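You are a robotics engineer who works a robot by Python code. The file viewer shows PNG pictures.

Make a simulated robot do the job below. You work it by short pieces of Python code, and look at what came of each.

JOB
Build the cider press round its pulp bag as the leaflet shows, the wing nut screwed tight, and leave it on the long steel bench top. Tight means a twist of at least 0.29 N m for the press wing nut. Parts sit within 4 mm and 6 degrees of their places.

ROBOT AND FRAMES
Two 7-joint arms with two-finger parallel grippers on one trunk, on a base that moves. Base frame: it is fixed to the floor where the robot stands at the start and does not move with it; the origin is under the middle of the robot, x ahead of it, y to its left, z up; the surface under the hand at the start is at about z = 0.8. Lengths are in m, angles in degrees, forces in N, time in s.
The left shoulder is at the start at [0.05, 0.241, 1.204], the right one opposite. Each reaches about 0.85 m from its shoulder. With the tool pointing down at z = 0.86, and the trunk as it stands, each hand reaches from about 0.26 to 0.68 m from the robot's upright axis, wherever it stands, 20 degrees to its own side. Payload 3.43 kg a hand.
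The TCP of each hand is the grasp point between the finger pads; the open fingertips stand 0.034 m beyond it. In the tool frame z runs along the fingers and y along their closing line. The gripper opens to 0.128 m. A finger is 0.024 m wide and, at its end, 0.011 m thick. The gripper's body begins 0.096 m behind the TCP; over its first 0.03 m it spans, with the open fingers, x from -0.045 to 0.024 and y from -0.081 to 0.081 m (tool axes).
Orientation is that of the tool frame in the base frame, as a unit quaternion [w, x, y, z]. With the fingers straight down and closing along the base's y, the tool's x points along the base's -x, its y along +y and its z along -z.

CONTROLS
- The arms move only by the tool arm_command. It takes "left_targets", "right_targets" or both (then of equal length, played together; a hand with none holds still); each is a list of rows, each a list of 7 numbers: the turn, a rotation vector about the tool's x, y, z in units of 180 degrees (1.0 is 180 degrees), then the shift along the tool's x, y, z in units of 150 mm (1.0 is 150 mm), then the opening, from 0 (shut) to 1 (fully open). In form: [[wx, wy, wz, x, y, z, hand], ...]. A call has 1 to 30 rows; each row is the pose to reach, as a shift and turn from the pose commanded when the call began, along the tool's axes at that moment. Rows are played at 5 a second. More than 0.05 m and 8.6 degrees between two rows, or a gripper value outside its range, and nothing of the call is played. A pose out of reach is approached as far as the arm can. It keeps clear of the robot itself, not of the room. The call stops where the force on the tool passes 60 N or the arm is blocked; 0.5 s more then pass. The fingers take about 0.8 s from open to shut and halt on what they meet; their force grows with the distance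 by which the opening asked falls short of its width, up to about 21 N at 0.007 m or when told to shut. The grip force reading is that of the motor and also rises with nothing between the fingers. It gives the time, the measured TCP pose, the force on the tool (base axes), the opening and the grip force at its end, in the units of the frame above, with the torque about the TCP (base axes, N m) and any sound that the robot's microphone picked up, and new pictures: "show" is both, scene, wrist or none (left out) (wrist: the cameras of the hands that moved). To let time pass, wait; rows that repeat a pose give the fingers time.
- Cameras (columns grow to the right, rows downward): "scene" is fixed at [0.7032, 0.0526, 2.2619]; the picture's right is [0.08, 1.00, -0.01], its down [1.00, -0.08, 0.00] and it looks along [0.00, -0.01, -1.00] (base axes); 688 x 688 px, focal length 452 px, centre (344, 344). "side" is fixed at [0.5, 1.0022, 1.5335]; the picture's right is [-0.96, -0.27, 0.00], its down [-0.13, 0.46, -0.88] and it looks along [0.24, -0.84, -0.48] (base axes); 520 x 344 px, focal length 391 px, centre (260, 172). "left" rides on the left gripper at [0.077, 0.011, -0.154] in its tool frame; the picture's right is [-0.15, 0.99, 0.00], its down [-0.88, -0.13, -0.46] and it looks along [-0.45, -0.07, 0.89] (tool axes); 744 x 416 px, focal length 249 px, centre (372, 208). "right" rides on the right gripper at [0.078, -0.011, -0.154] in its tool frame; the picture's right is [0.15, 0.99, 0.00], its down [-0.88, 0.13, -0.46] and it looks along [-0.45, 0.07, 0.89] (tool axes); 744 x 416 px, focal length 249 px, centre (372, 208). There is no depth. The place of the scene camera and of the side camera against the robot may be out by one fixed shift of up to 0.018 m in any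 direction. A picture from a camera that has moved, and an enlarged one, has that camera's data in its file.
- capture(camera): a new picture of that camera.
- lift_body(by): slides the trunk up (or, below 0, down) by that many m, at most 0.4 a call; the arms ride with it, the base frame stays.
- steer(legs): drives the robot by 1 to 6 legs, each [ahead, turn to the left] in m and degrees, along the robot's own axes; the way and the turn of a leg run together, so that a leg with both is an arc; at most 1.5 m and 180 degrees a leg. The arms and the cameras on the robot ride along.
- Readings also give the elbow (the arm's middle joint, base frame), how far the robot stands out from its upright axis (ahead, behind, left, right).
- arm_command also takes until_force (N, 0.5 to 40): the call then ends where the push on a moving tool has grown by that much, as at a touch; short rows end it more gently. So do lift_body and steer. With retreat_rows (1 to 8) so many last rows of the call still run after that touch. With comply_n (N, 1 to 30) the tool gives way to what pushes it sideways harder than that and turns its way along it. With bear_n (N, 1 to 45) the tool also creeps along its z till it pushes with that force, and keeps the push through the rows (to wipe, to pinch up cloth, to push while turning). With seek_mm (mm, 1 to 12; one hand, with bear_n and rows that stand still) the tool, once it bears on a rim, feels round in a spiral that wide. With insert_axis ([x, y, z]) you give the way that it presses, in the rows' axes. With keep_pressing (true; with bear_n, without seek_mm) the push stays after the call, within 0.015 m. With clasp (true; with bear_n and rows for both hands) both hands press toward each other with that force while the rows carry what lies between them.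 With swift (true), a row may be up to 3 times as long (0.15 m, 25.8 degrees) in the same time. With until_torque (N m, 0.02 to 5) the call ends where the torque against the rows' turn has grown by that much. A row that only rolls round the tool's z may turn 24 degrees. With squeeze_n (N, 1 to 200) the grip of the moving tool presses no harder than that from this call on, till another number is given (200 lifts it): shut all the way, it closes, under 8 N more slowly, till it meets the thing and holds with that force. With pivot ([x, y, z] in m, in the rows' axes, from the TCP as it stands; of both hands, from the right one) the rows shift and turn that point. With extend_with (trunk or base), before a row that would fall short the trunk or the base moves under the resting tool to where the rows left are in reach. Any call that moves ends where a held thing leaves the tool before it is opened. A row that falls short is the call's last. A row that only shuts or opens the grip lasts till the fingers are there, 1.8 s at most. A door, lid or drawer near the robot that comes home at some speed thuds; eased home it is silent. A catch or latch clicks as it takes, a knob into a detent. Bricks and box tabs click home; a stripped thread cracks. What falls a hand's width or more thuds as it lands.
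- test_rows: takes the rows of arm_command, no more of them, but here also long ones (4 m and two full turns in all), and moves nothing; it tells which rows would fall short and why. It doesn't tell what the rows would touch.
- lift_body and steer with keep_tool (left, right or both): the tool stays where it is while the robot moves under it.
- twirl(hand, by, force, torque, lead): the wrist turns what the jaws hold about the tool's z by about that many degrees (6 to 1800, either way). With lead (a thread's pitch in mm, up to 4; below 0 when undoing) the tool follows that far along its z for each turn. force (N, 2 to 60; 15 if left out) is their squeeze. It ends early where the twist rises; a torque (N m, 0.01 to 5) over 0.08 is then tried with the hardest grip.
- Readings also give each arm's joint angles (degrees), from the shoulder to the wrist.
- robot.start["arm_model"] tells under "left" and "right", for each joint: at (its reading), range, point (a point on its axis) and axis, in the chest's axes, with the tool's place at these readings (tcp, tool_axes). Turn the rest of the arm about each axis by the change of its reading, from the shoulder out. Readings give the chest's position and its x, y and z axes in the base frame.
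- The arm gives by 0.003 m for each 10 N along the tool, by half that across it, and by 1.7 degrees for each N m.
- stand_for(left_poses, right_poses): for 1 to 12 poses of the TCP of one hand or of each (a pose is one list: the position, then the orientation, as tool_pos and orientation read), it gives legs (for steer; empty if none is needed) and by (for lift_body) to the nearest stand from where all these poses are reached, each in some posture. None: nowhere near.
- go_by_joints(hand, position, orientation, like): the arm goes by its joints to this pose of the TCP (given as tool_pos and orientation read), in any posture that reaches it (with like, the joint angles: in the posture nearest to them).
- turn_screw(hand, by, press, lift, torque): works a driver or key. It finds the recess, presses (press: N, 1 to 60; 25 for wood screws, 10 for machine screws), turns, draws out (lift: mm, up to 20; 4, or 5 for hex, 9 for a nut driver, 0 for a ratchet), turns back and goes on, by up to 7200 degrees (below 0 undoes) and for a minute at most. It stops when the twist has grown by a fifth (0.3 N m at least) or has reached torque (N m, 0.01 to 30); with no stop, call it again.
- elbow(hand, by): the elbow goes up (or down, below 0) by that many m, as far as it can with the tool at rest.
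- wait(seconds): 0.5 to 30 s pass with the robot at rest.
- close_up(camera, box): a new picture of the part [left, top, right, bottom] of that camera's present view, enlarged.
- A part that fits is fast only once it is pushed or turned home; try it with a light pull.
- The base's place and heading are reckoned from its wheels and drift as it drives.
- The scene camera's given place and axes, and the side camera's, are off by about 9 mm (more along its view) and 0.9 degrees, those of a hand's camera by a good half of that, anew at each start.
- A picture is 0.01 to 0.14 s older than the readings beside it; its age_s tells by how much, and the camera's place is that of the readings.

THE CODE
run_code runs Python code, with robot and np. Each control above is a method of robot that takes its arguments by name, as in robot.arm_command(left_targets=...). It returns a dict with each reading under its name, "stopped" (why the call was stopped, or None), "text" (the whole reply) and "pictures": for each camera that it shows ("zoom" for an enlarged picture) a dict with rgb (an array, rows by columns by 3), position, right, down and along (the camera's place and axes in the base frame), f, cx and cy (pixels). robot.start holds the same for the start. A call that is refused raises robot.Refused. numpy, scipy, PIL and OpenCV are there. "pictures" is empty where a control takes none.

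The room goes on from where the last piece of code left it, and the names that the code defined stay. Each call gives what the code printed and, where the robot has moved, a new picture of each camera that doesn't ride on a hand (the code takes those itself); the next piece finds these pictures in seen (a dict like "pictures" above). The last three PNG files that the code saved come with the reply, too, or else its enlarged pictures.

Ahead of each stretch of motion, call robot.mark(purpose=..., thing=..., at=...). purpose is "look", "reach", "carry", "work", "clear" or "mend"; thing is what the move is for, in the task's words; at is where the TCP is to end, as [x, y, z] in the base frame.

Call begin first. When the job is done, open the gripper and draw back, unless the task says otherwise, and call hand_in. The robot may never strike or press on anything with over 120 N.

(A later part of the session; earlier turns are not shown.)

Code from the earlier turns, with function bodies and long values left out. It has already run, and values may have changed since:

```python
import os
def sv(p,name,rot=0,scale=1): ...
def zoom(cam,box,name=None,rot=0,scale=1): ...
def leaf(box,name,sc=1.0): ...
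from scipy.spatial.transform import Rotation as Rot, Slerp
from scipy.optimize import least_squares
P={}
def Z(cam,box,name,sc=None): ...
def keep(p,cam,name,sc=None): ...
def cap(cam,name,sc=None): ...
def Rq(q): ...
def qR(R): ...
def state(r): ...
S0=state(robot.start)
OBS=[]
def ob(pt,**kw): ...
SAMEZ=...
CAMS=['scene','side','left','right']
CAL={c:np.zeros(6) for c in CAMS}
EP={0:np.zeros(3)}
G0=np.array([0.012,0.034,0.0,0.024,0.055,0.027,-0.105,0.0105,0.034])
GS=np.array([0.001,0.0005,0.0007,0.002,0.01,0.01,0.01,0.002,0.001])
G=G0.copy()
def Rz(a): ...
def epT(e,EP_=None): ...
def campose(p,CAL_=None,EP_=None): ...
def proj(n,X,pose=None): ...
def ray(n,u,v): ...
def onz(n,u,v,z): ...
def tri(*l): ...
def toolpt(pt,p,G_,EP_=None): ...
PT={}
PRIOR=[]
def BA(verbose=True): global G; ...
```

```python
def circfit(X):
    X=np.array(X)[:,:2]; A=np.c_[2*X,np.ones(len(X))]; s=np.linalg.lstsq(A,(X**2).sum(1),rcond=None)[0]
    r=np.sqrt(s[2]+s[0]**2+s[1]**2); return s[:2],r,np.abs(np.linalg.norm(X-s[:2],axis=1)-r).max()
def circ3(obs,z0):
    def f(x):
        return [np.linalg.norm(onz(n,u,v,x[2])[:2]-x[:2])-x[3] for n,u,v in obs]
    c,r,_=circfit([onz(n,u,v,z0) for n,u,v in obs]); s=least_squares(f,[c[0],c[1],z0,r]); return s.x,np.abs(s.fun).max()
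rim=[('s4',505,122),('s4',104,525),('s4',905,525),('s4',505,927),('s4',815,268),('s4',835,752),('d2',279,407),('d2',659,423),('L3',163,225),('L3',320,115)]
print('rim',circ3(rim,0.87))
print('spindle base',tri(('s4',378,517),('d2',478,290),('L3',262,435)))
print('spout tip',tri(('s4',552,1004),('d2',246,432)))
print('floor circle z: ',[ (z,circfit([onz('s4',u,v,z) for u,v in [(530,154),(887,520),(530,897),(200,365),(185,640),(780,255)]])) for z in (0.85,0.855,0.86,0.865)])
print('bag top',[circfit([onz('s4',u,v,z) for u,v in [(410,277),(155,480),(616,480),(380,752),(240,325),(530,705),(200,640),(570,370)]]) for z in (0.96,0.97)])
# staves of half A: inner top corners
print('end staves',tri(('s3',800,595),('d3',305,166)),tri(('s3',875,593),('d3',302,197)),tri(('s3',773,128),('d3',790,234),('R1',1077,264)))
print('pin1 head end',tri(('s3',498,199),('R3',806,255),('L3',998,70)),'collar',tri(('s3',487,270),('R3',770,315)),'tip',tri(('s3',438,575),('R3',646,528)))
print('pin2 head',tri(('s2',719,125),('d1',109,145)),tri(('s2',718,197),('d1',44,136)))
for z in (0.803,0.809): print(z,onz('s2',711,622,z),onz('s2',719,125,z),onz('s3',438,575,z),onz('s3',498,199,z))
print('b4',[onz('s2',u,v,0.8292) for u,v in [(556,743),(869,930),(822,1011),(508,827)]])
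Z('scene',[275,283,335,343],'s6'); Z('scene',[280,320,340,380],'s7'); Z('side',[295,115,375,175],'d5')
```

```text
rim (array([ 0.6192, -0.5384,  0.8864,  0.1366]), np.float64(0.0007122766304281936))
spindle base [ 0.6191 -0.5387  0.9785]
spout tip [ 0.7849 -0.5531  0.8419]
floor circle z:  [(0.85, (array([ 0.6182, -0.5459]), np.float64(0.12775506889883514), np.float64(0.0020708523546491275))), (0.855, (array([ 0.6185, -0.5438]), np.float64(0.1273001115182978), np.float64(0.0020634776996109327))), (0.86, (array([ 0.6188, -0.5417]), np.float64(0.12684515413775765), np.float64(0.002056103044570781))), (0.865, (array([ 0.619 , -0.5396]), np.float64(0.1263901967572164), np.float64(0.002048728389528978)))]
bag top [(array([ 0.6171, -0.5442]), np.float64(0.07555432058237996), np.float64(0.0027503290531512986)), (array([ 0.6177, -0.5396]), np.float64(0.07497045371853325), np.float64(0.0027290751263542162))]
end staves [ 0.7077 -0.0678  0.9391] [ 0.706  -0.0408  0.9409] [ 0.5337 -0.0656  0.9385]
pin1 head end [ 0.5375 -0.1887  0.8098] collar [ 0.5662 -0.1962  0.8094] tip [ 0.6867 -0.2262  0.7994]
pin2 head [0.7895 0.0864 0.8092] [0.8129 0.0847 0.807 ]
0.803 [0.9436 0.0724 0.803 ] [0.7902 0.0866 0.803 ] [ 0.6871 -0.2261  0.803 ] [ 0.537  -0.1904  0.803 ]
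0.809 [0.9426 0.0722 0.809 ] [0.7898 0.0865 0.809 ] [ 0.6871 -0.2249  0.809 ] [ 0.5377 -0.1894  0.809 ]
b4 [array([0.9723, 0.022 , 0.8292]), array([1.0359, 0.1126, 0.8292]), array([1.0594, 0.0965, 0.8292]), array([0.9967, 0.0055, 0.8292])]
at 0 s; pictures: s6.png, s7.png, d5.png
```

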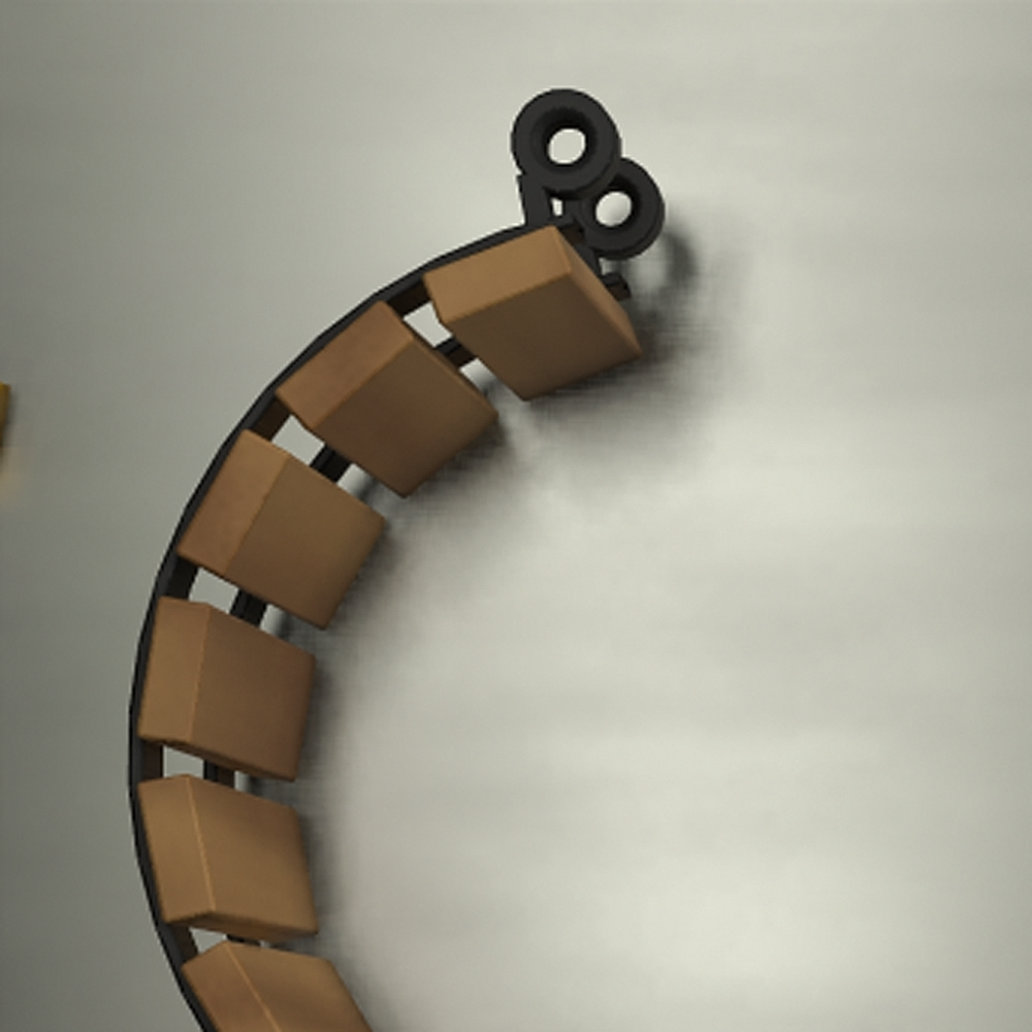

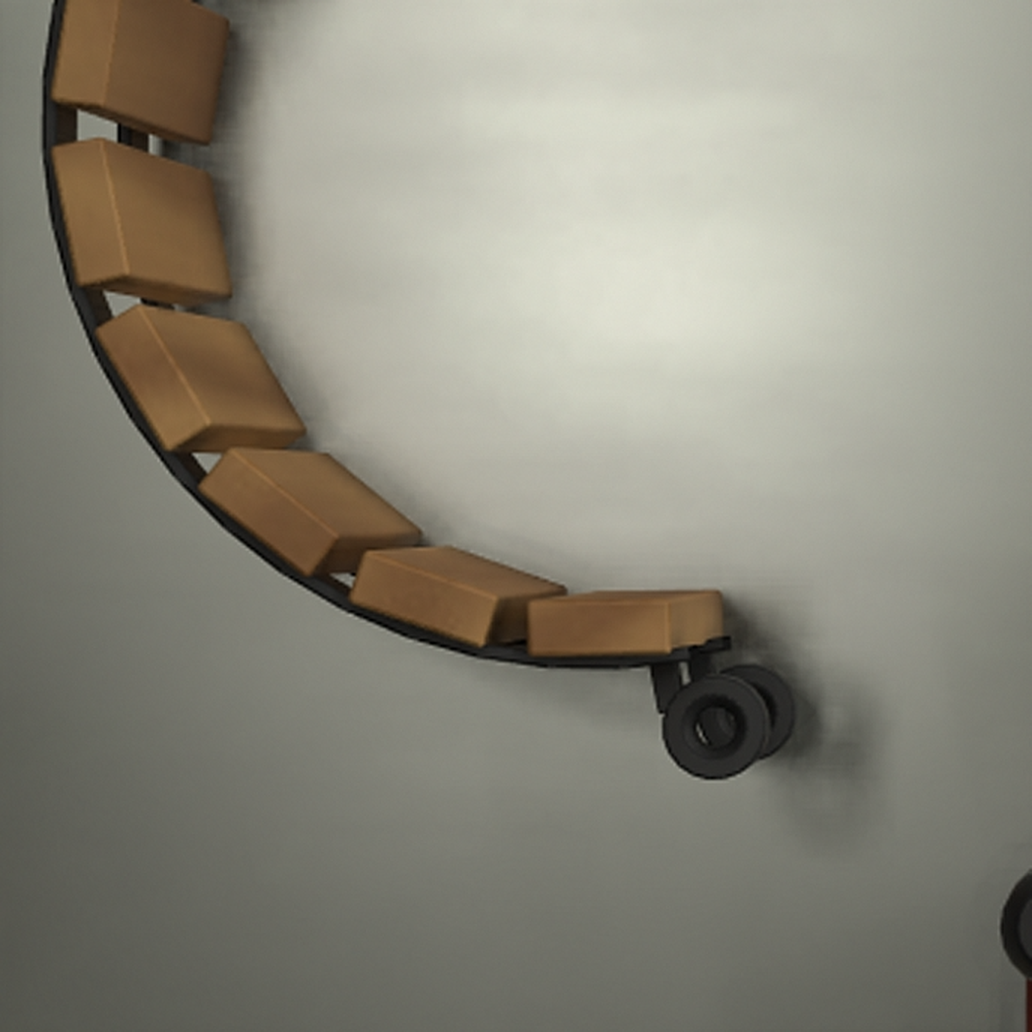

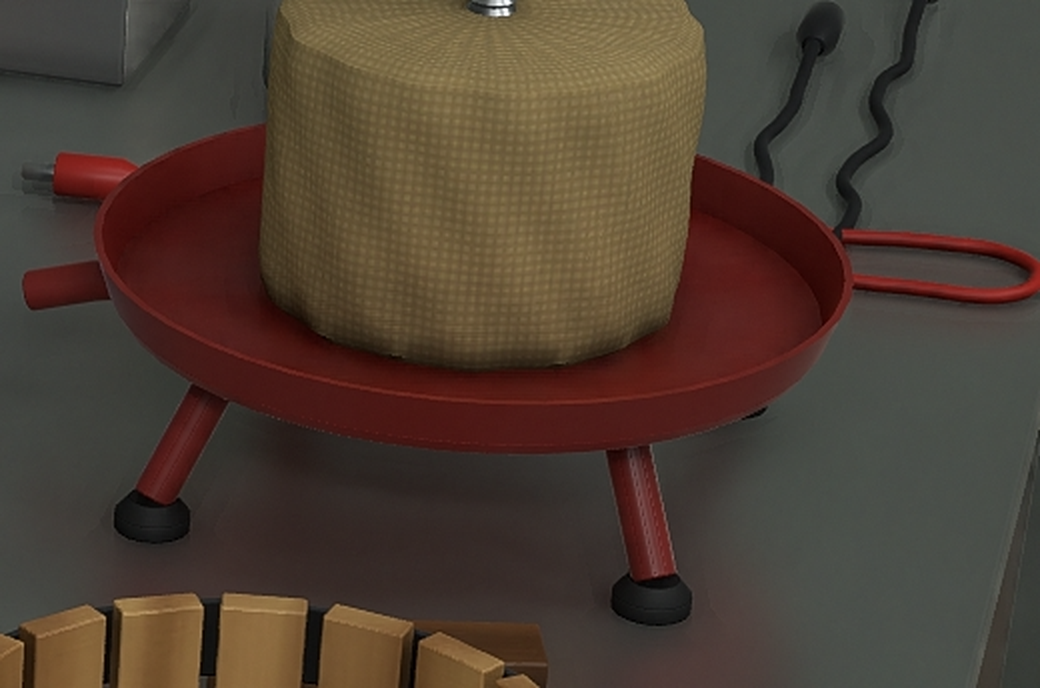

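```python
cA=(PT['An1']+PT['Af1'])[:2]/2; dA=(PT['Af1']-PT['An1'])[:2]; angA=np.arctan2(dA[1],dA[0]); print(cA,np.degrees(angA),np.linalg.norm(dA)/2)
zt=0.9395
for n,cs in [('s6',[(556,226),(571,272),(439,320),(424,272)]),('s6',[(382,300),(414,333),(311,429),(276,393)]),('s6',[(247,429),(290,456),(222,574),(178,552)]),('s6',[(160,597),(208,603),(189,742),(138,736)]),
   ('s6',[(138,783),(189,775),(213,912),(163,921)]),('s7',[(98,329),(141,305),(211,426),(169,450)]),('s7',[(198,485),(232,449),(338,542),(305,577)]),('s7',[(349,600),(367,553),(500,599),(484,645)]),('s7',[(528,652),(528,602),(668,603),(669,652)])]:
    X=np.array([onz(n,u,v,zt)[:2] for u,v in cs]); c=X.mean(0)-cA
    print(np.round(np.degrees(np.arctan2(c[1],c[0])-angA),1),round(np.linalg.norm(c),4),np.round([np.linalg.norm(X[i]-X[(i+1)%4]) for i in range(4)],4))
print('band outer r',np.linalg.norm(onz('s6',129,760,0.937)[:2]-cA))
print('lug outer d',np.linalg.norm(onz('s6',511,142,0.934)-onz('s6',621,142,0.934)),'csk',np.linalg.norm(onz('s6',535,142,0.934)-onz('s6',597,142,0.934)),'hole',np.linalg.norm(onz('s7',697,727,0.92)-onz('s7',735,727,0.92)))
print('pin d',np.linalg.norm(onz('s2',707,400,0.806)-onz('s2',723,400,0.806)),'head',np.linalg.norm(onz('s2',692,160,0.809)-onz('s2',746,160,0.809)),'collar',np.linalg.norm(onz('s2',699,210,0.809)-onz('s2',738,210,0.809)), onz('s2',718,221,.809))
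print('nut hub',np.linalg.norm(onz('s2',420,351,0.83)-onz('s2',544,351,0.83)),'hole',np.linalg.norm(onz('s2',452,351,0.83)-onz('s2',512,351,0.83)),'bar',np.linalg.norm(onz('s2',461,200,0.816)-onz('s2',505,200,0.816)),'handle',np.linalg.norm(onz('s2',446,91,0.845)-onz('s2',517,91,0.845)))
print('disc',np.linalg.norm(onz('s3',177,820,0.808)-onz('s3',443,820,0.808)),'boss',np.linalg.norm(onz('s3',250,825,0.827)-onz('s3',347,825,0.827)),'hole',np.linalg.norm(onz('s3',274,825,0.827)-onz('s3',323,825,0.827)))
print('spindle d',np.linalg.norm(onz('s4',220,479,1.08)-onz('s4',218,539,1.08)),'knob',np.linalg.norm(onz('s1',343,390,0.838)-onz('s1',395,390,0.838)))
Z('side',[315,82,355,120],'d6'); Z('side',[200,185,290,240],'d7'); Z('left',[0,260,120,340],'L4')
```

```text
[ 0.6241 -0.0515] 6.608983524185743 0.10564152768216864
-170.4 0.0868 [0.0082 0.0238 0.0085 0.0237]
-150.4 0.0866 [0.0078 0.0238 0.0085 0.0239]
-130.3 0.0863 [0.0086 0.0231 0.0083 0.0239]
-110.3 0.0866 [0.0082 0.0238 0.0087 0.0238]
-90.3 0.0866 [0.0088 0.0236 0.0086 0.0238]
-70.1 0.0862 [0.0083 0.0237 0.0082 0.0238]
-50.1 0.0867 [0.0084 0.0239 0.0081 0.0239]
-30.0 0.0865 [0.0085 0.0238 0.0082 0.0241]
-10.2 0.0865 [0.0085 0.0237 0.0083 0.0239]
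band outer r 0.09337692459386095
lug outer d 0.018721253808067443 csk 0.010551979349425792 hole 0.006521452868134443
pin d 0.004950631206691853 head 0.016680820252836327 collar 0.012046172677668701 [0.8193 0.0839 0.809 ]
nut hub 0.03778719624396794 hole 0.01828412673950108 bar 0.01354391234024006 handle 0.021418760484183768
disc 0.10764763691790456 boss 0.03874215055213284 hole 0.019570776568095125
spindle d 0.01747981812493105 knob 0.015752276044569413
at 0 s; pictures: d6.png, d7.png, L4.png
```

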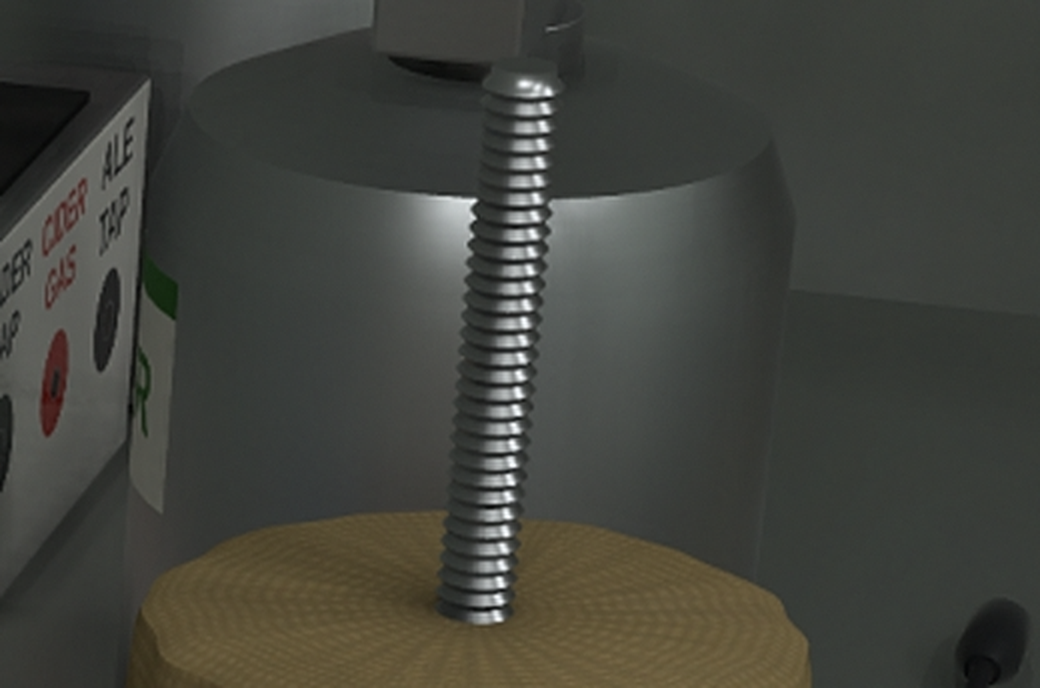

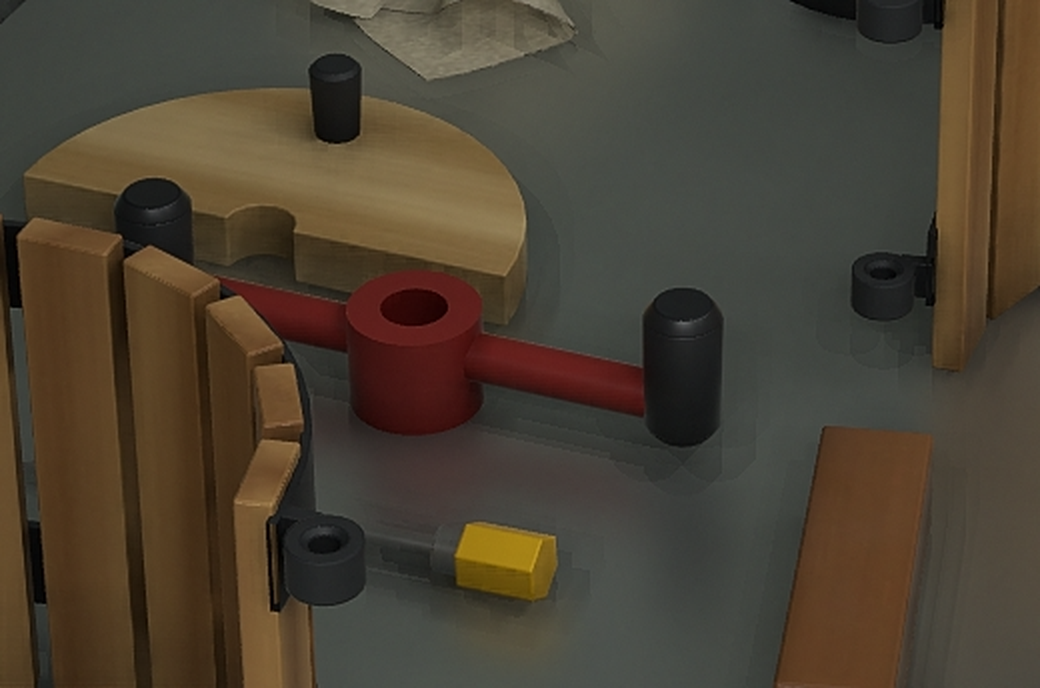

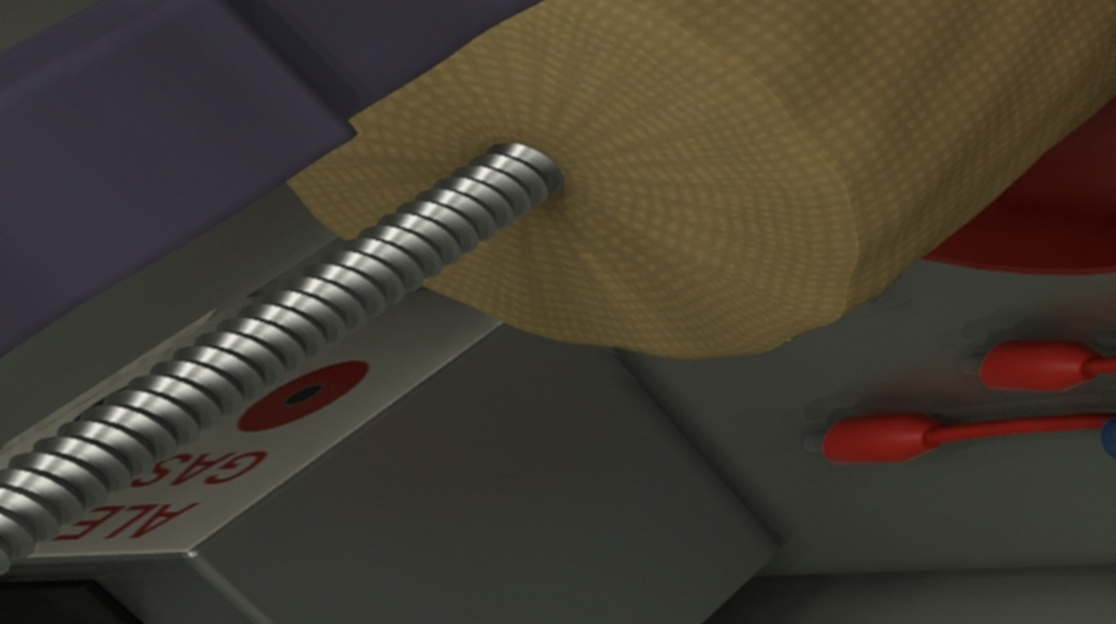

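```python
print('Bf1',onz('d4',119,251,0.9244),'Bf0',onz('d4',146,431,0.8335),'Bn1',onz('d4',611,338,0.9344),onz('s1',903,918,0.9344),'Bn0',onz('d4',619,528,0.8456),onz('s1',853,902,0.8456))
Z('scene',[215,60,415,290],'s8'); Z('side',[340,130,520,344],'d8'); Z('side',[170,90,260,170],'d9')
```

```text
Bf1 [0.9972 0.2333 0.9244] Bf0 [0.9987 0.2312 0.8335] Bn1 [0.7869 0.2466 0.9344] [0.785  0.2514 0.9344] Bn0 [0.7868 0.2479 0.8456] [0.7852 0.2505 0.8456]
at 0 s; pictures: s8.png, d8.png, d9.png
```

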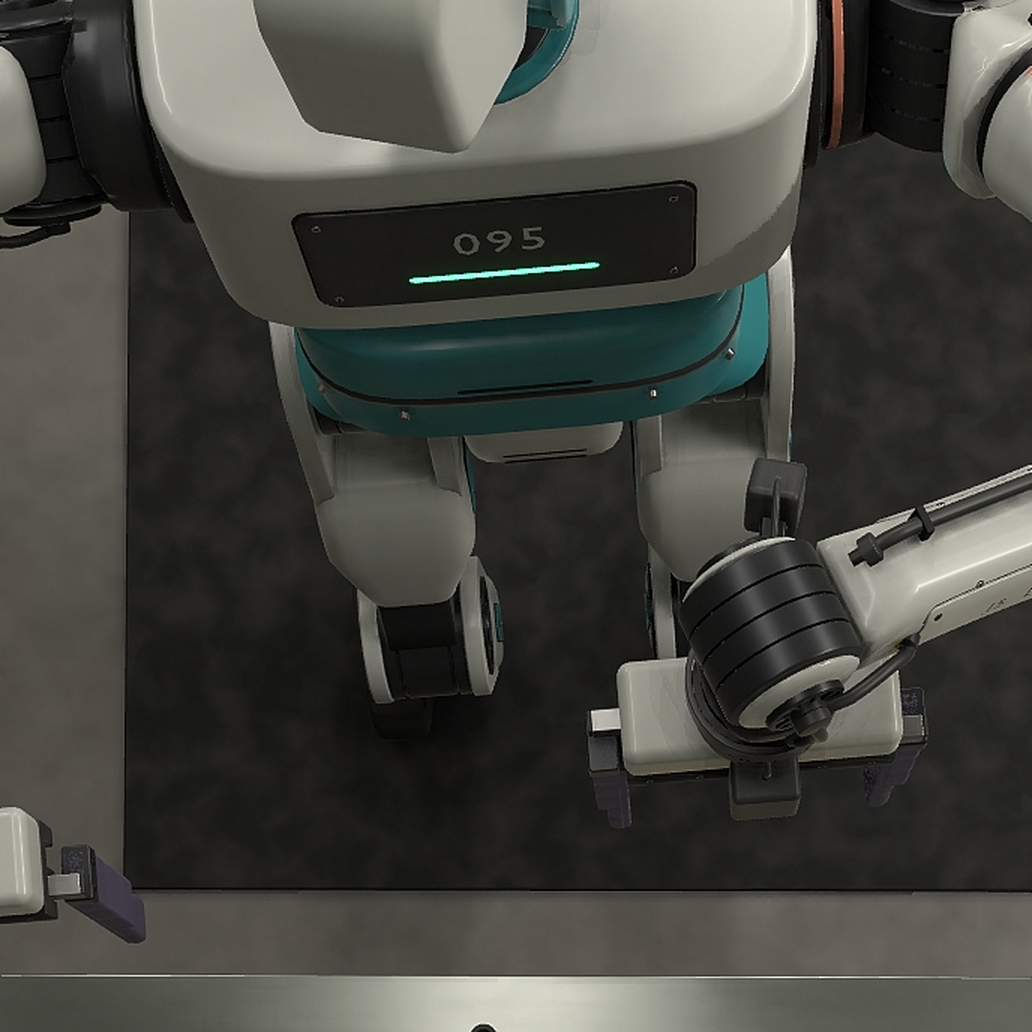

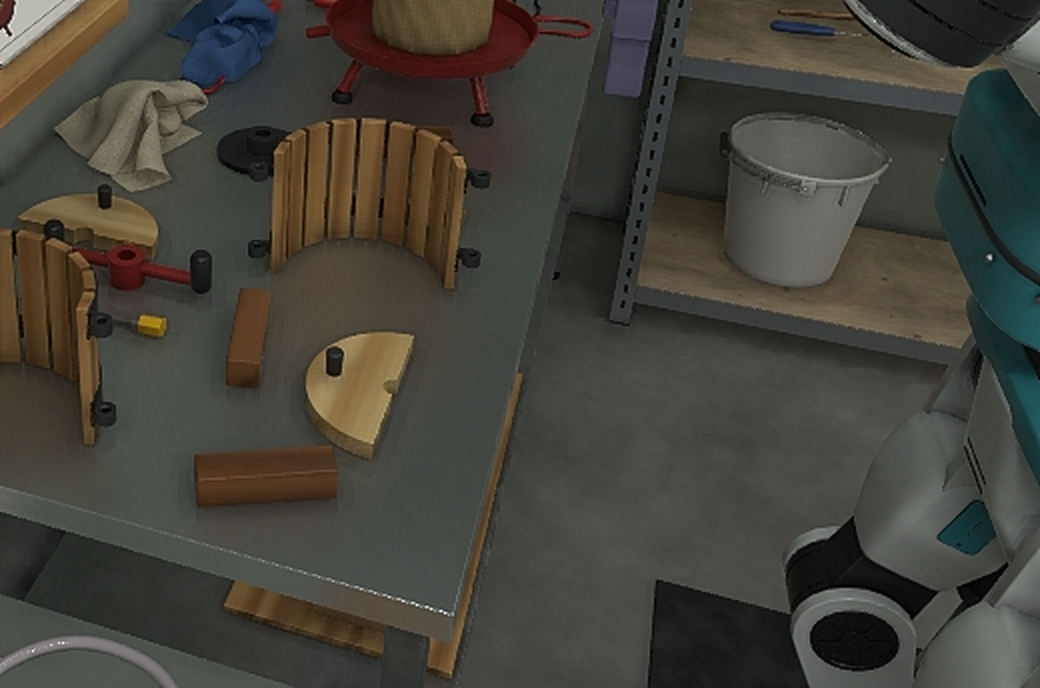

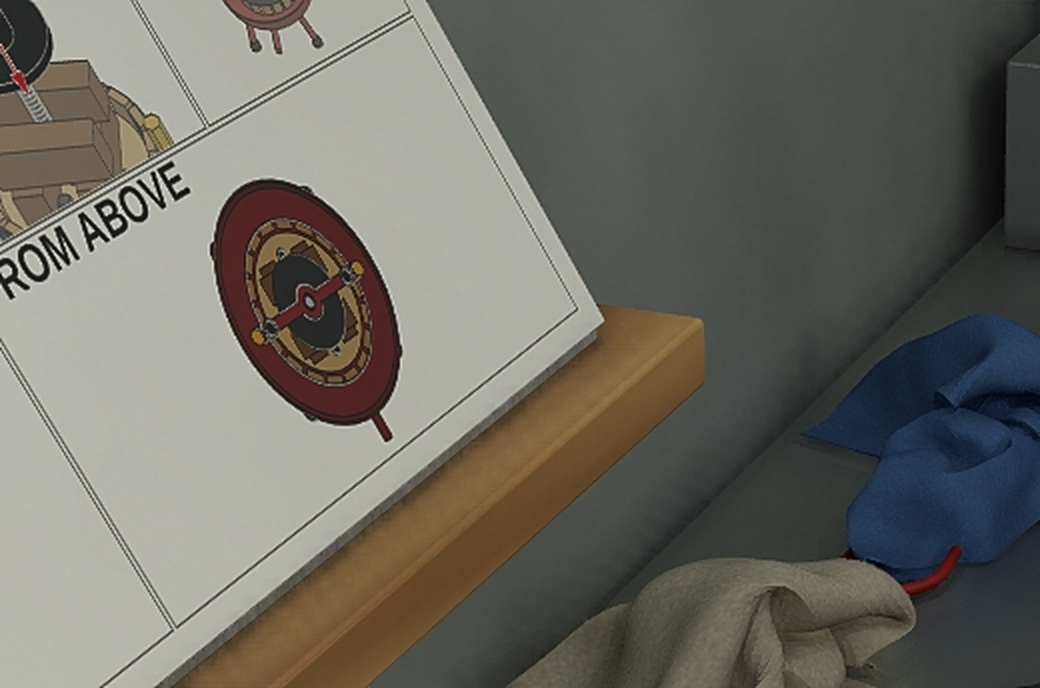

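```python
keep(robot.start['pictures']['scene'],'scene','s0',1); keep(robot.start['pictures']['side'],'side','d0',1); os.remove('s0.png'); os.remove('d0.png')
for n in P: P[n].setdefault('S',S0); P[n].setdefault('ep',0)
sc=tri(('s1',790,962),('d9',703,319)); print('shelf corner',sc)
t,d=ray('d9',704,380); print('shelf bottom',t+d*(sc[1]-t[1])/d[1])
print('shelf edges',onz('s0',412,508,sc[2]),onz('s0',619,380,sc[2]))
print('leaflet corner',tri(('s0',423.2,387),('d9',603,322)))
print('bench edge',onz('s0',0,276.5,.801),onz('s0',200,277,.801),onz('s0',436,278,.801),onz('s0',300,463,.801),onz('s0',100,461,.801))
print('bench corner',onz('d8',455,614,.801),onz('L2',1093,59,.801))
print('knee',tri(('s8',430,700),('d8',786,570)),'waist',tri(('s8',653,393),('d8',990,258)))
t,d=ray('d8',935,200); print('waist front',t+d*(0-t[1])/d[1])
print('lower shelf',tri(('d8',452,676),('L0',660,240)))
```

```text
shelf corner [0.7768 0.1863 1.1885]
shelf bottom [0.7785 0.1863 1.1705]
shelf edges [1.0784 0.1633 1.1885] [0.8159 0.6673 1.1885]
leaflet corner [0.7977 0.2106 1.1948]
bench edge [ 0.3752 -1.0695  0.801 ] [ 0.428  -0.4186  0.801 ] [0.4909 0.339  0.801 ] [ 1.0493 -0.1412  0.801 ] [ 0.9958 -0.7857  0.801 ]
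bench corner [0.4895 0.3409 0.801 ] [0.4901 0.3387 0.801 ]
knee [ 0.1489 -0.1286  0.4554] waist [0.1373 0.0772 1.0013]
waist front [0.1598 0.     1.0035]
lower shelf [ 0.4846 -0.0935  0.2115]
at 0 s; pictures: none, as the robot has not moved
```

```python
AM=robot.start['arm_model']
def rotm(a,t):
    K=np.array([[0,-a[2],a[1]],[a[2],0,-a[0]],[-a[1],a[0],0]]); return np.eye(3)+np.sin(t)*K+(1-np.cos(t))*K@K
MD={}
for h in ('left','right'):
    m=AM[h]; ax=np.array(m['axis']); ax/=np.linalg.norm(ax,axis=1)[:,None]
    MD[h]=dict(at=np.radians(m['at']),lim=np.radians(m['range']),pt=np.array(m['point']),ax=ax,tcp=np.array(m['tcp']),R=np.array(m['tool_axes']).T)
def fk(h,q):
    m=MD[h]; R=np.eye(3); t=np.zeros(3); pts=[]; axs=[]
    for i in range(7):
        pts.append(R@m['pt'][i]+t); axs.append(R@m['ax'][i])
        Ri=rotm(m['ax'][i],q[i]-m['at'][i]); t=t+R@(m['pt'][i]-Ri@m['pt'][i]); R=R@Ri
    return R@m['tcp']+t,R@m['R'],np.array(pts),np.array(axs)
def ik(h,p,R,q0,it=60,center=0.3):
    m=MD[h]; q=np.array(q0,float); lo,hi=m['lim'][:,0]+0.03,m['lim'][:,1]-0.03; mid=(lo+hi)/2; hw=(hi-lo)/2
    for k in range(it):
        t,Rt,pts,axs=fk(h,q); e=np.r_[p-t,0.3*Rot.from_matrix(R@Rt.T).as_rotvec()]
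        J=np.r_[np.cross(axs,t-pts).T,0.3*axs.T]
        Ji=J.T@np.linalg.inv(J@J.T+1e-4*np.eye(6)); dq=Ji@e
        if k<it-8: dq+=(np.eye(7)-Ji@J)@(-center*((q-mid)/hw)**5)
        dq*=min(1,0.4/np.abs(dq).max()); q=np.clip(q+dq,lo,hi)
        if np.abs(dq).max()<2e-4: break
    t,Rt,pts,axs=fk(h,q)
    return q,np.linalg.norm(p-t)+0.3*np.linalg.norm(Rot.from_matrix(R@Rt.T).as_rotvec()),pts
R0=np.diag([-1.,1,-1])
def RT(yaw,tilt=0): return Rz(np.radians(yaw))@rotm([0,1,0],-np.radians(tilt))@R0
def tipT(tip,R,d=0.034): return np.array(tip)-d*R[:,2]
C=np.array([0.6192,-0.5387,0]); YP=-4.7; U=Rz(np.radians(YP))[:,0]; V=Rz(np.radians(YP))[:,1]; ZZ=np.array([0,0,1.])
def pp(u,v,z): return C+u*U+v*V+z*ZZ
def PS(tip,yaw,tilt): R=RT(yaw,tilt); return tipT(tip,R),R
poses={'left':{
 'Bpick':PS([0.884,0.156,0.925],-4.8,42),'Bplace':PS(pp(-0.0866,0,0.99),-94.7,42),
 'pin2':PS([0.803,0.0856,0.808],-5.3,38),'pin2in':PS(pp(0,0.1056,1.15),130,-52),
 'lid1':PS([0.620,0.117,0.82],-4.7,25),'lid1pl':PS(pp(0.054,0,1.03),-4.7,25),
 'lid2':PS([0.911,-0.0925,0.82],-4.7,30),'lid2pl':PS(pp(-0.054,0,1.03),-94.7,30),
 'b3':PS([0.623,0.247,0.81],21.3,20),'b3pl':PS(pp(-0.028,0.031,1.0),-4.7,20),
 'b4':PS([1.0,0.036,0.81],55,45),'b4pl':PS(pp(-0.028,0.031,1.0),-4.7,45),
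 'b2':PS([0.71,0.056,0.81],-81.7,0),'b2pl':PS(pp(0.031,0.028,1.03),-94.7,0),
 'nut':PS([0.8515,0.009,0.812],-4.7,0),'nutpl':PS(pp(0,0,1.12),-60,0)},
 'right':{'Apick':PS([0.634,-0.1375,0.915],6.6,0),'Aplace':PS(pp(0.0866,0,1.02),85.3,0),
 'pin1':PS([0.549,-0.191,0.808],-13.8,38),'pin1in':PS(pp(0,-0.1056,1.15),-120,-52),
 'b1':PS([0.595,-0.339,0.81],12.4,0),'b1pl':PS(pp(-0.028,-0.031,1.0),-4.7,0),
 'disc':PS([0.7825,-0.2845,0.81],20,0),'discpl':PS(pp(0,0,1.12),20,0)}}
rng=np.random.default_rng(0)
def best_ik(h,p,R,st,n=5):
    Rb=Rz(np.radians(st[2])); pc=Rb.T@(p-np.array([st[0],st[1],st[3]])); Rc=Rb.T@R; out=[]
    m=MD[h]
    for i in range(n):
        q0=m['at'] if i==0 else rng.uniform(m['lim'][:,0]*0.7,m['lim'][:,1]*0.8)
        q,e,pts=ik(h,pc,Rc,q0); mg=np.degrees(np.min(np.minimum(q-m['lim'][:,0],m['lim'][:,1]-q)))
        out.append((e>0.002,-mg if e<=0.002 else e,q,e,mg,pts))
    out.sort(key=lambda o:o[:2]); return out[0][2:]
def wr(h,p,R,st):
    w=p-0.236*R[:,2]; s=np.array([st[0],st[1],st[3]])+Rz(np.radians(st[2]))@[0.05,0.241 if h=='left' else -0.241,0]; return np.linalg.norm(w-s)
# arm length
print(max(np.linalg.norm(fk('left',np.r_[MD['left']['at'][:3],np.radians(e),MD['left']['at'][4:]])[2][5]-MD['left']['pt'][1]) for e in range(2,40)))
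for st in [(0.225,-0.30,-5,1.204),(0.21,-0.30,-20,1.204),(0.20,-0.27,-30,1.204),(0.20,-0.33,-30,1.204),(0.19,-0.25,-40,1.204)]:
    print(st); 
    for h in poses: print('  ',{k:round(wr(h,*v,st),3) for k,v in poses[h].items()})
for h in poses:
    l=[list(p)+qR(R) for p,R in poses[h].values()]
    for k,x in zip(poses[h],l):
        pass
r=robot.stand_for(left_poses=[list(poses['left'][k][0])+qR(poses['left'][k][1]) for k in ['Bpick','Bplace','pin2','pin2in','lid1pl','lid2','b3','b4','b4pl','b2pl','nut','nutpl']],right_poses=[list(p)+qR(R) for p,R in poses['right'].values()])
print(r['text'])
```

```text
0.6112172075819952
(0.225, -0.3, -5, 1.204)
   {'Bpick': np.float64(0.478), 'Bplace': np.float64(0.382), 'pin2': np.float64(0.421), 'pin2in': np.float64(0.305), 'lid1': np.float64(0.316), 'lid1pl': np.float64(0.543), 'lid2': np.float64(0.504), 'lid2pl': np.float64(0.441), 'b3': np.float64(0.394), 'b3pl': np.float64(0.483), 'b4': np.float64(0.631), 'b4pl': np.float64(0.439), 'b2': np.float64(0.449), 'b2pl': np.float64(0.581), 'nut': np.float64(0.574), 'nutpl': np.float64(0.604)}
   {'Apick': np.float64(0.557), 'Aplace': np.float64(0.46), 'pin1': np.float64(0.454), 'pin1in': np.float64(0.395), 'b1': np.float64(0.417), 'b1pl': np.float64(0.342), 'disc': np.float64(0.602), 'discpl': np.float64(0.41)}
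(0.21, -0.3, -20, 1.204)
   {'Bpick': np.float64(0.456), 'Bplace': np.float64(0.334), 'pin2': np.float64(0.399), 'pin2in': np.float64(0.261), 'lid1': np.float64(0.307), 'lid1pl': np.float64(0.5), 'lid2': np.float64(0.462), 'lid2pl': np.float64(0.394), 'b3': np.float64(0.389), 'b3pl': np.float64(0.441), 'b4': np.float64(0.588), 'b4pl': np.float64(0.405), 'b2': np.float64(0.417), 'b2pl': np.float64(0.535), 'nut': np.float64(0.536), 'nutpl': np.float64(0.56)}
   {'Apick': np.float64(0.613), 'Aplace': np.float64(0.538), 'pin1': np.float64(0.482), 'pin1in': np.float64(0.45), 'b1': np.float64(0.484), 'b1pl': np.float64(0.42), 'disc': np.float64(0.672), 'discpl': np.float64(0.482)}
(0.2, -0.27, -30, 1.204)
   {'Bpick': np.float64(0.434), 'Bplace': np.float64(0.323), 'pin2': np.float64(0.379), 'pin2in': np.float64(0.25), 'lid1': np.float64(0.291), 'lid1pl': np.float64(0.493), 'lid2': np.float64(0.439), 'lid2pl': np.float64(0.383), 'b3': np.float64(0.374), 'b3pl': np.float64(0.437), 'b4': np.float64(0.566), 'b4pl': np.float64(0.406), 'b2': np.float64(0.394), 'b2pl': np.float64(0.524), 'nut': np.float64(0.512), 'nutpl': np.float64(0.552)}
   {'Apick': np.float64(0.629), 'Aplace': np.float64(0.591), 'pin1': np.float64(0.477), 'pin1in': np.float64(0.513), 'b1': np.float64(0.515), 'b1pl': np.float64(0.475), 'disc': np.float64(0.706), 'discpl': np.float64(0.531)}
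(0.2, -0.33, -30, 1.204)
   {'Bpick': np.float64(0.472), 'Bplace': np.float64(0.276), 'pin2': np.float64(0.412), 'pin2in': np.float64(0.21), 'lid1': np.float64(0.338), 'lid1pl': np.float64(0.44), 'lid2': np.float64(0.444), 'lid2pl': np.float64(0.336), 'b3': np.float64(0.423), 'b3pl': np.float64(0.381), 'b4': np.float64(0.565), 'b4pl': np.float64(0.346), 'b2': np.float64(0.42), 'b2pl': np.float64(0.477), 'nut': np.float64(0.526), 'nutpl': np.float64(0.504)}
   {'Apick': np.float64(0.666), 'Aplace': np.float64(0.589), 'pin1': np.float64(0.523), 'pin1in': np.float64(0.477), 'b1': np.float64(0.537), 'b1pl': np.float64(0.471), 'disc': np.float64(0.727), 'discpl': np.float64(0.531)}
(0.19, -0.25, -40, 1.204)
   {'Bpick': np.float64(0.426), 'Bplace': np.float64(0.303), 'pin2': np.float64(0.371), 'pin2in': np.float64(0.233), 'lid1': np.float64(0.291), 'lid1pl': np.float64(0.476), 'lid2': np.float64(0.421), 'lid2pl': np.float64(0.364), 'b3': np.float64(0.374), 'b3pl': np.float64(0.421), 'b4': np.float64(0.547), 'b4pl': np.float64(0.393), 'b2': np.float64(0.382), 'b2pl': np.float64(0.505), 'nut': np.float64(0.496), 'nutpl': np.float64(0.534)}
   {'Apick': np.float64(0.65), 'Aplace': np.float64(0.643), 'pin1': np.float64(0.481), 'pin1in': np.float64(0.573), 'b1': np.float64(0.551), 'b1pl': np.float64(0.529), 'disc': np.float64(0.743), 'discpl': np.float64(0.581)}
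legs: None
by: None
at 0 s; pictures: scene, side
```

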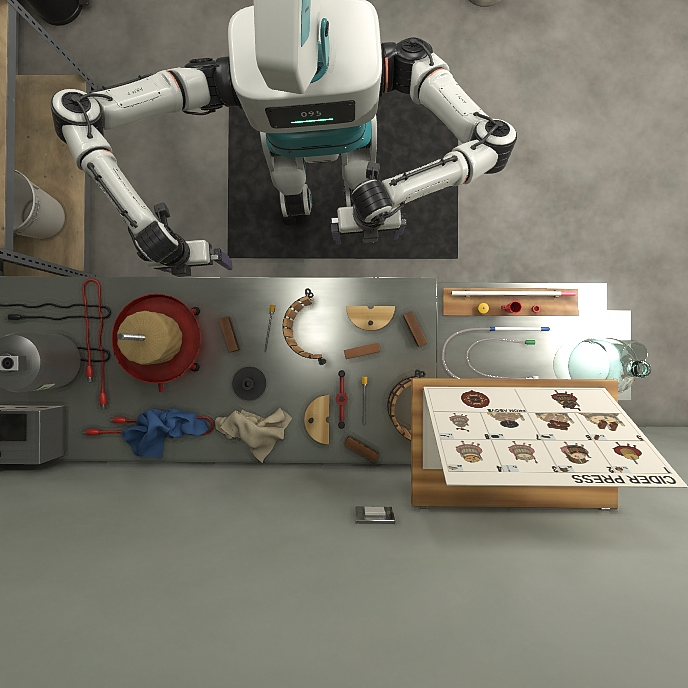

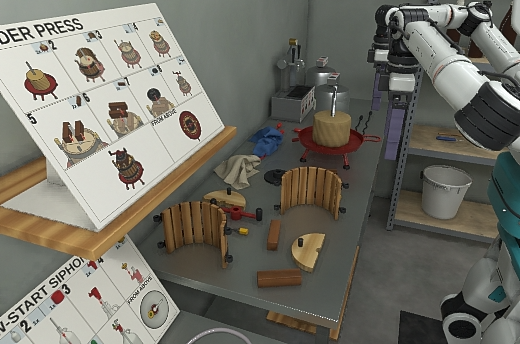

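```python
import time
def rep(st,poses=poses,keys=None):
    print(st)
    for h in poses:
        for k,(p,R) in poses[h].items():
            if keys and k not in keys: continue
            q,e,mg,pts=best_ik(h,p,R,st)
            el=Rz(np.radians(st[2]))@pts[3]+[st[0],st[1],st[3]]
            print('  ',h[0],k.ljust(7),'err %.3f mg %3.0f'%(e,mg),np.round(np.degrees(q)).astype(int),'elbow',np.round(el,2))
t0=time.time()
rep((0.225,-0.29,-13,1.204)); print(time.time()-t0)
```

```text
(0.225, -0.29, -13, 1.204)
   l Bpick   err 0.000 mg  52 [ 60  90 -74  92  77 -35  19] elbow [0.42 0.23 1.2 ]
   l Bplace  err 0.000 mg  29 [ 78  16 -81 115  69 -60  18] elbow [ 0.63 -0.07  1.14]
   l pin2    err 0.000 mg  37 [ 14  87 -47 107  39 -30  57] elbow [0.42 0.23 1.18]
   l pin2in  err 0.000 mg  12 [  94   25  -68  132 -120   86   68] elbow [ 0.63 -0.02  1.23]
   l lid1    err 0.000 mg  15 [100   8 127 129 128  73  40] elbow [ 0.64 -0.08  1.24]
   l lid1pl  err 0.000 mg   6 [106 -17 -95  69  83 -88  93] elbow [ 0.58 -0.23  1.29]
   l lid2    err 0.000 mg  55 [ 60  52 -74  86  50 -60  49] elbow [0.56 0.12 1.11]
   l lid2pl  err 0.000 mg  32 [ 93   9 -82 101  88 -69  11] elbow [ 0.64 -0.11  1.22]
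   l b3      err 0.000 mg  32 [ 41 113 -87 112  69 -28  52] elbow [0.33 0.23 1.28]
   l b3pl    err 0.000 mg  11 [108 -12 -97  88  89 -86 108] elbow [ 0.59 -0.21  1.3 ]
   l b4      err 0.000 mg  27 [  75   21 -109   29 -125   63  -81] elbow [ 0.63 -0.04  1.12]
   l b4pl    err 0.000 mg   2 [ 109  -21 -102   98   69  -96  128] elbow [ 0.56 -0.25  1.29]
   l b2      err 0.000 mg  41 [ 58  78 -76 101  80 -74 -46] elbow [0.47 0.21 1.16]
   l b2pl    err 0.000 mg   9 [104 -14 -91  55 103 -94 -13] elbow [ 0.59 -0.22  1.27]
   l nut     err 0.000 mg  35 [ 71  51 -80  62  82 -80  19] elbow [0.57 0.11 1.14]
   l nutpl   err 0.014 mg   2 [ 114  -21  -88   41  111 -102   19] elbow [ 0.55 -0.25  1.32]
   r Apick   err 0.155 mg   2 [ 87 -21 -91  52  88 -89  64] elbow [ 0.52 -0.47  1.19]
   r Aplace  err 0.000 mg  28 [ 110   26 -106   80  -71   87  132] elbow [ 0.46 -0.71  1.3 ]
   r pin1    err 0.000 mg   3 [  14  -20  -85   90  -27 -107   77] elbow [ 0.32 -0.43  0.93]
   r pin1in  err 0.000 mg  39 [ 94  80 -74 100 -46  76 -50] elbow [ 0.22 -0.85  1.21]
   r b1      err 0.000 mg  30 [ 76   7 -98  95  75 -82  64] elbow [ 0.51 -0.62  1.13]
   r b1pl    err 0.000 mg  25 [106  46 -97 112 102 -90  56] elbow [ 0.39 -0.79  1.26]
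   r disc    err 0.168 mg   2 [  76  -21  -86    8 -103   80  170] elbow [ 0.52 -0.47  1.14]
   r discpl  err 0.000 mg  17 [121  35 -97  95 116 -98  28] elbow [ 0.41 -0.75  1.34]
4.273096561431885
at 0 s; pictures: none, as the robot has not moved
```

```python
poses['left'].update({'Apick':PS([0.634,-0.1375,0.915],-173.4,0),'Aplace':PS(pp(0.10,0,1.02),-94.7,0),
  'disc':PS([0.7825,-0.2845,0.81],-30,0),'discpl':PS(pp(0,0,1.12),-50,0),'b1':PS([0.595,-0.339,0.81],12.4,0),'b1pl':PS(pp(-0.028,-0.031,1.0),-4.7,0),
  'lid1':PS([0.620,0.117,0.82],-4.7,0),'lid1pl':PS(pp(0.054,0,1.03),-4.7,0),'b3':PS([0.623,0.247,0.81],21.3,0),'b3pl':PS(pp(-0.028,0.031,1.0),-4.7,0)})
for k in ['Apick','Aplace','pin1','disc']: poses['right'].pop(k,None)
rep((0.21,-0.30,-28,1.204))
rep((0.20,-0.30,-38,1.204))
rep((0,0,0,1.204),{'right':{'pin1':PS([0.549,-0.191,0.808],-13.8,38),'pin1b':PS([0.549,-0.191,0.808],166.2,-40),'A':PS([0.634,-0.1375,0.915],6.6,0),'b1':PS([0.595,-0.339,0.81],12.4,0)}})
```

```text
(0.21, -0.3, -28, 1.204)
   l Bpick   err 0.000 mg  40 [-17  46  56  94  53 -75 -12] elbow [0.43 0.12 1.01]
   l Bplace  err 0.000 mg  16 [ 76  36 -78 128  65 -61  27] elbow [ 0.67 -0.08  1.14]
   l pin2    err 0.000 mg  35 [-22  24  51 109  42 -71 -12] elbow [0.35 0.05 0.94]
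   l pin2in  err 0.010 mg   2 [ -31  137   62  142 -107   55   88] elbow [0.58 0.   1.4 ]
   l lid1    err 0.000 mg  28 [ 93  17 114 116  98  67  70] elbow [ 0.68 -0.15  1.21]
   l lid1pl  err 0.000 mg  25 [ 107    5 -100   64  -71   90  -99] elbow [ 0.63 -0.25  1.29]
   l lid2    err 0.000 mg  48 [ 37  75 -54  96  51 -55  53] elbow [0.57 0.12 1.13]
   l lid2pl  err 0.000 mg  29 [ 92  30 -81 115  86 -70  20] elbow [ 0.68 -0.12  1.22]
   l b3      err 0.000 mg  37 [ 79  37 110  91 -81 -77 -81] elbow [ 0.67 -0.04  1.15]
   l b3pl    err 0.000 mg  31 [ 108   12 -100   90  -72   84  -81] elbow [ 0.65 -0.21  1.29]
   l b4      err 0.000 mg  41 [ 39  18  20  54 -37 -72  61] elbow [ 0.59 -0.11  0.99]
   l b4pl    err 0.000 mg  16 [ 115   -7 -109  110   76  -95  139] elbow [ 0.59 -0.29  1.33]
   l b2      err 0.000 mg  38 [ 15 106 -54 106  97 -50 -50] elbow [0.5  0.16 1.27]
   l b2pl    err 0.000 mg  23 [106  11 -95  77 105 -92  -2] elbow [ 0.65 -0.21  1.28]
   l nut     err 0.000 mg  40 [ 59  76 -74  73  87 -75  20] elbow [0.58 0.11 1.16]
   l nutpl   err 0.000 mg  16 [115   4 -93  67 114 -99  33] elbow [ 0.62 -0.24  1.34]
   l Apick   err 0.000 mg   9 [-15 112   1 135 -85  65  82] elbow [0.55 0.12 1.31]
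   l Aplace  err 0.000 mg  20 [101   2 -92  51  99 -95 -17] elbow [ 0.63 -0.26  1.26]
   l disc    err 0.000 mg  36 [ 74  48 -89  88  79 -79  39] elbow [ 0.66 -0.02  1.14]
   l discpl  err 0.000 mg  16 [115   4 -93  67 114 -99  43] elbow [ 0.62 -0.24  1.34]
   l b1      err 0.000 mg  25 [ 70  42 -92 119  69 -84 118] elbow [ 0.66 -0.05  1.12]
   l b1pl    err 0.000 mg  23 [102   0 -94  74 103 -90  96] elbow [ 0.63 -0.27  1.27]
   r pin1in  err 0.000 mg  38 [ 91  50 -70  84 -51  77 -51] elbow [ 0.22 -0.84  1.21]
   r b1      err 0.000 mg  10 [ 72 -13 -94  74  73 -86  48] elbow [ 0.43 -0.59  1.11]
   r b1pl    err 0.000 mg  26 [104  21 -96  92 103 -89  47] elbow [ 0.35 -0.75  1.27]
   r discpl  err 0.251 mg   2 [-60 145  81  82 119 -93  19] elbow [ 0.27 -0.79  1.33]
(0.2, -0.3, -38, 1.204)
   l Bpick   err 0.000 mg  39 [126  46 108  92 110  60  60] elbow [ 0.66 -0.06  1.32]
   l Bplace  err 0.000 mg   8 [  94   51  -98  136 -116   49 -141] elbow [ 0.69 -0.09  1.22]
   l pin2    err 0.000 mg  36 [-25  17  67 108  44 -74 -20] elbow [0.36 0.01 0.94]
   l pin2in  err 0.081 mg   2 [ 115   61  -80  142   73  -84 -101] elbow [ 0.67 -0.03  1.28]
   l lid1    err 0.000 mg  30 [101  36 113 114  94  60  64] elbow [ 0.7  -0.13  1.24]
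   l lid1pl  err 0.000 mg  22 [106  21 -96  77 104 -93  89] elbow [ 0.67 -0.24  1.28]
   l lid2    err 0.000 mg  43 [-19  60  17 101  44 -67  37] elbow [0.53 0.09 1.06]
   l lid2pl  err 0.000 mg  21 [ 92  44 -80 123  85 -71  24] elbow [ 0.7  -0.13  1.22]
   l b3      err 0.000 mg  33 [ 81  54 114  87 -85 -73 -84] elbow [ 0.68 -0.04  1.17]
   l b3pl    err 0.000 mg  28 [106  26 -97 100 104 -87 106] elbow [ 0.68 -0.22  1.28]
   l b4      err 0.000 mg  43 [ 50  67 -71  62  37 -72 105] elbow [0.65 0.01 1.12]
   l b4pl    err 0.000 mg  23 [ 122    0 -116  118  -98   91  -34] elbow [ 0.59 -0.32  1.36]
   l b2      err 0.000 mg  32 [ 48 115 -90 106  98 -48 -55] elbow [0.5  0.14 1.28]
   l b2pl    err 0.000 mg  23 [107  27 -96  88 105 -92   4] elbow [ 0.68 -0.21  1.29]
   l nut     err 0.000 mg  50 [ 14  92 -40  77  98 -65  18] elbow [0.59 0.09 1.21]
   l nutpl   err 0.000 mg  17 [117  18 -95  79 115 -98  39] elbow [ 0.65 -0.24  1.34]
   l Apick   err 0.000 mg   4 [123 -19 122 140 -98 -54 115] elbow [ 0.54 -0.36  1.36]
   l Aplace  err 0.000 mg  21 [102  20 -95  67 101 -94 -10] elbow [ 0.67 -0.25  1.27]
   l disc    err 0.000 mg  38 [ 69  64 -85  96  79 -77  41] elbow [ 0.67 -0.02  1.15]
   l discpl  err 0.000 mg  17 [117  18 -95  79 115 -98  49] elbow [ 0.65 -0.24  1.34]
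   l b1      err 0.000 mg  18 [  70   56  -94  126 -111   80  -57] elbow [ 0.68 -0.06  1.14]
   l b1pl    err 0.000 mg  26 [104  15 -96  85 103 -89 103] elbow [ 0.66 -0.28  1.27]
   r pin1in  err 0.000 mg  37 [ 97  32 -80  68 -44  78 -60] elbow [ 0.21 -0.8   1.24]
   r b1      err 0.220 mg   2 [  33  -21  -52   65 -162  109  170] elbow [ 0.3  -0.52  0.97]
   r b1pl    err 0.000 mg  27 [ 103    5  -96   76  -76   88 -143] elbow [ 0.33 -0.71  1.27]
   r discpl  err 0.012 mg   2 [ 132  -13 -126   55  -30   86  170] elbow [ 0.32 -0.59  1.4 ]
(0, 0, 0, 1.204)
   r pin1    err 0.000 mg  32 [ 47  38 -73 107  18 -83  81] elbow [ 0.24 -0.42  1.03]
   r pin1b   err 0.000 mg  11 [  74   38 -107  108 -153   74  103] elbow [ 0.3  -0.42  1.13]
   r A       err 0.000 mg  25 [ 86   7 -84  35  83 -90  21] elbow [ 0.36 -0.26  1.19]
   r b1      err 0.000 mg  31 [ 70  34 -74  51  74 -84   3] elbow [ 0.3  -0.4   1.12]
at 0 s; pictures: none, as the robot has not moved
```

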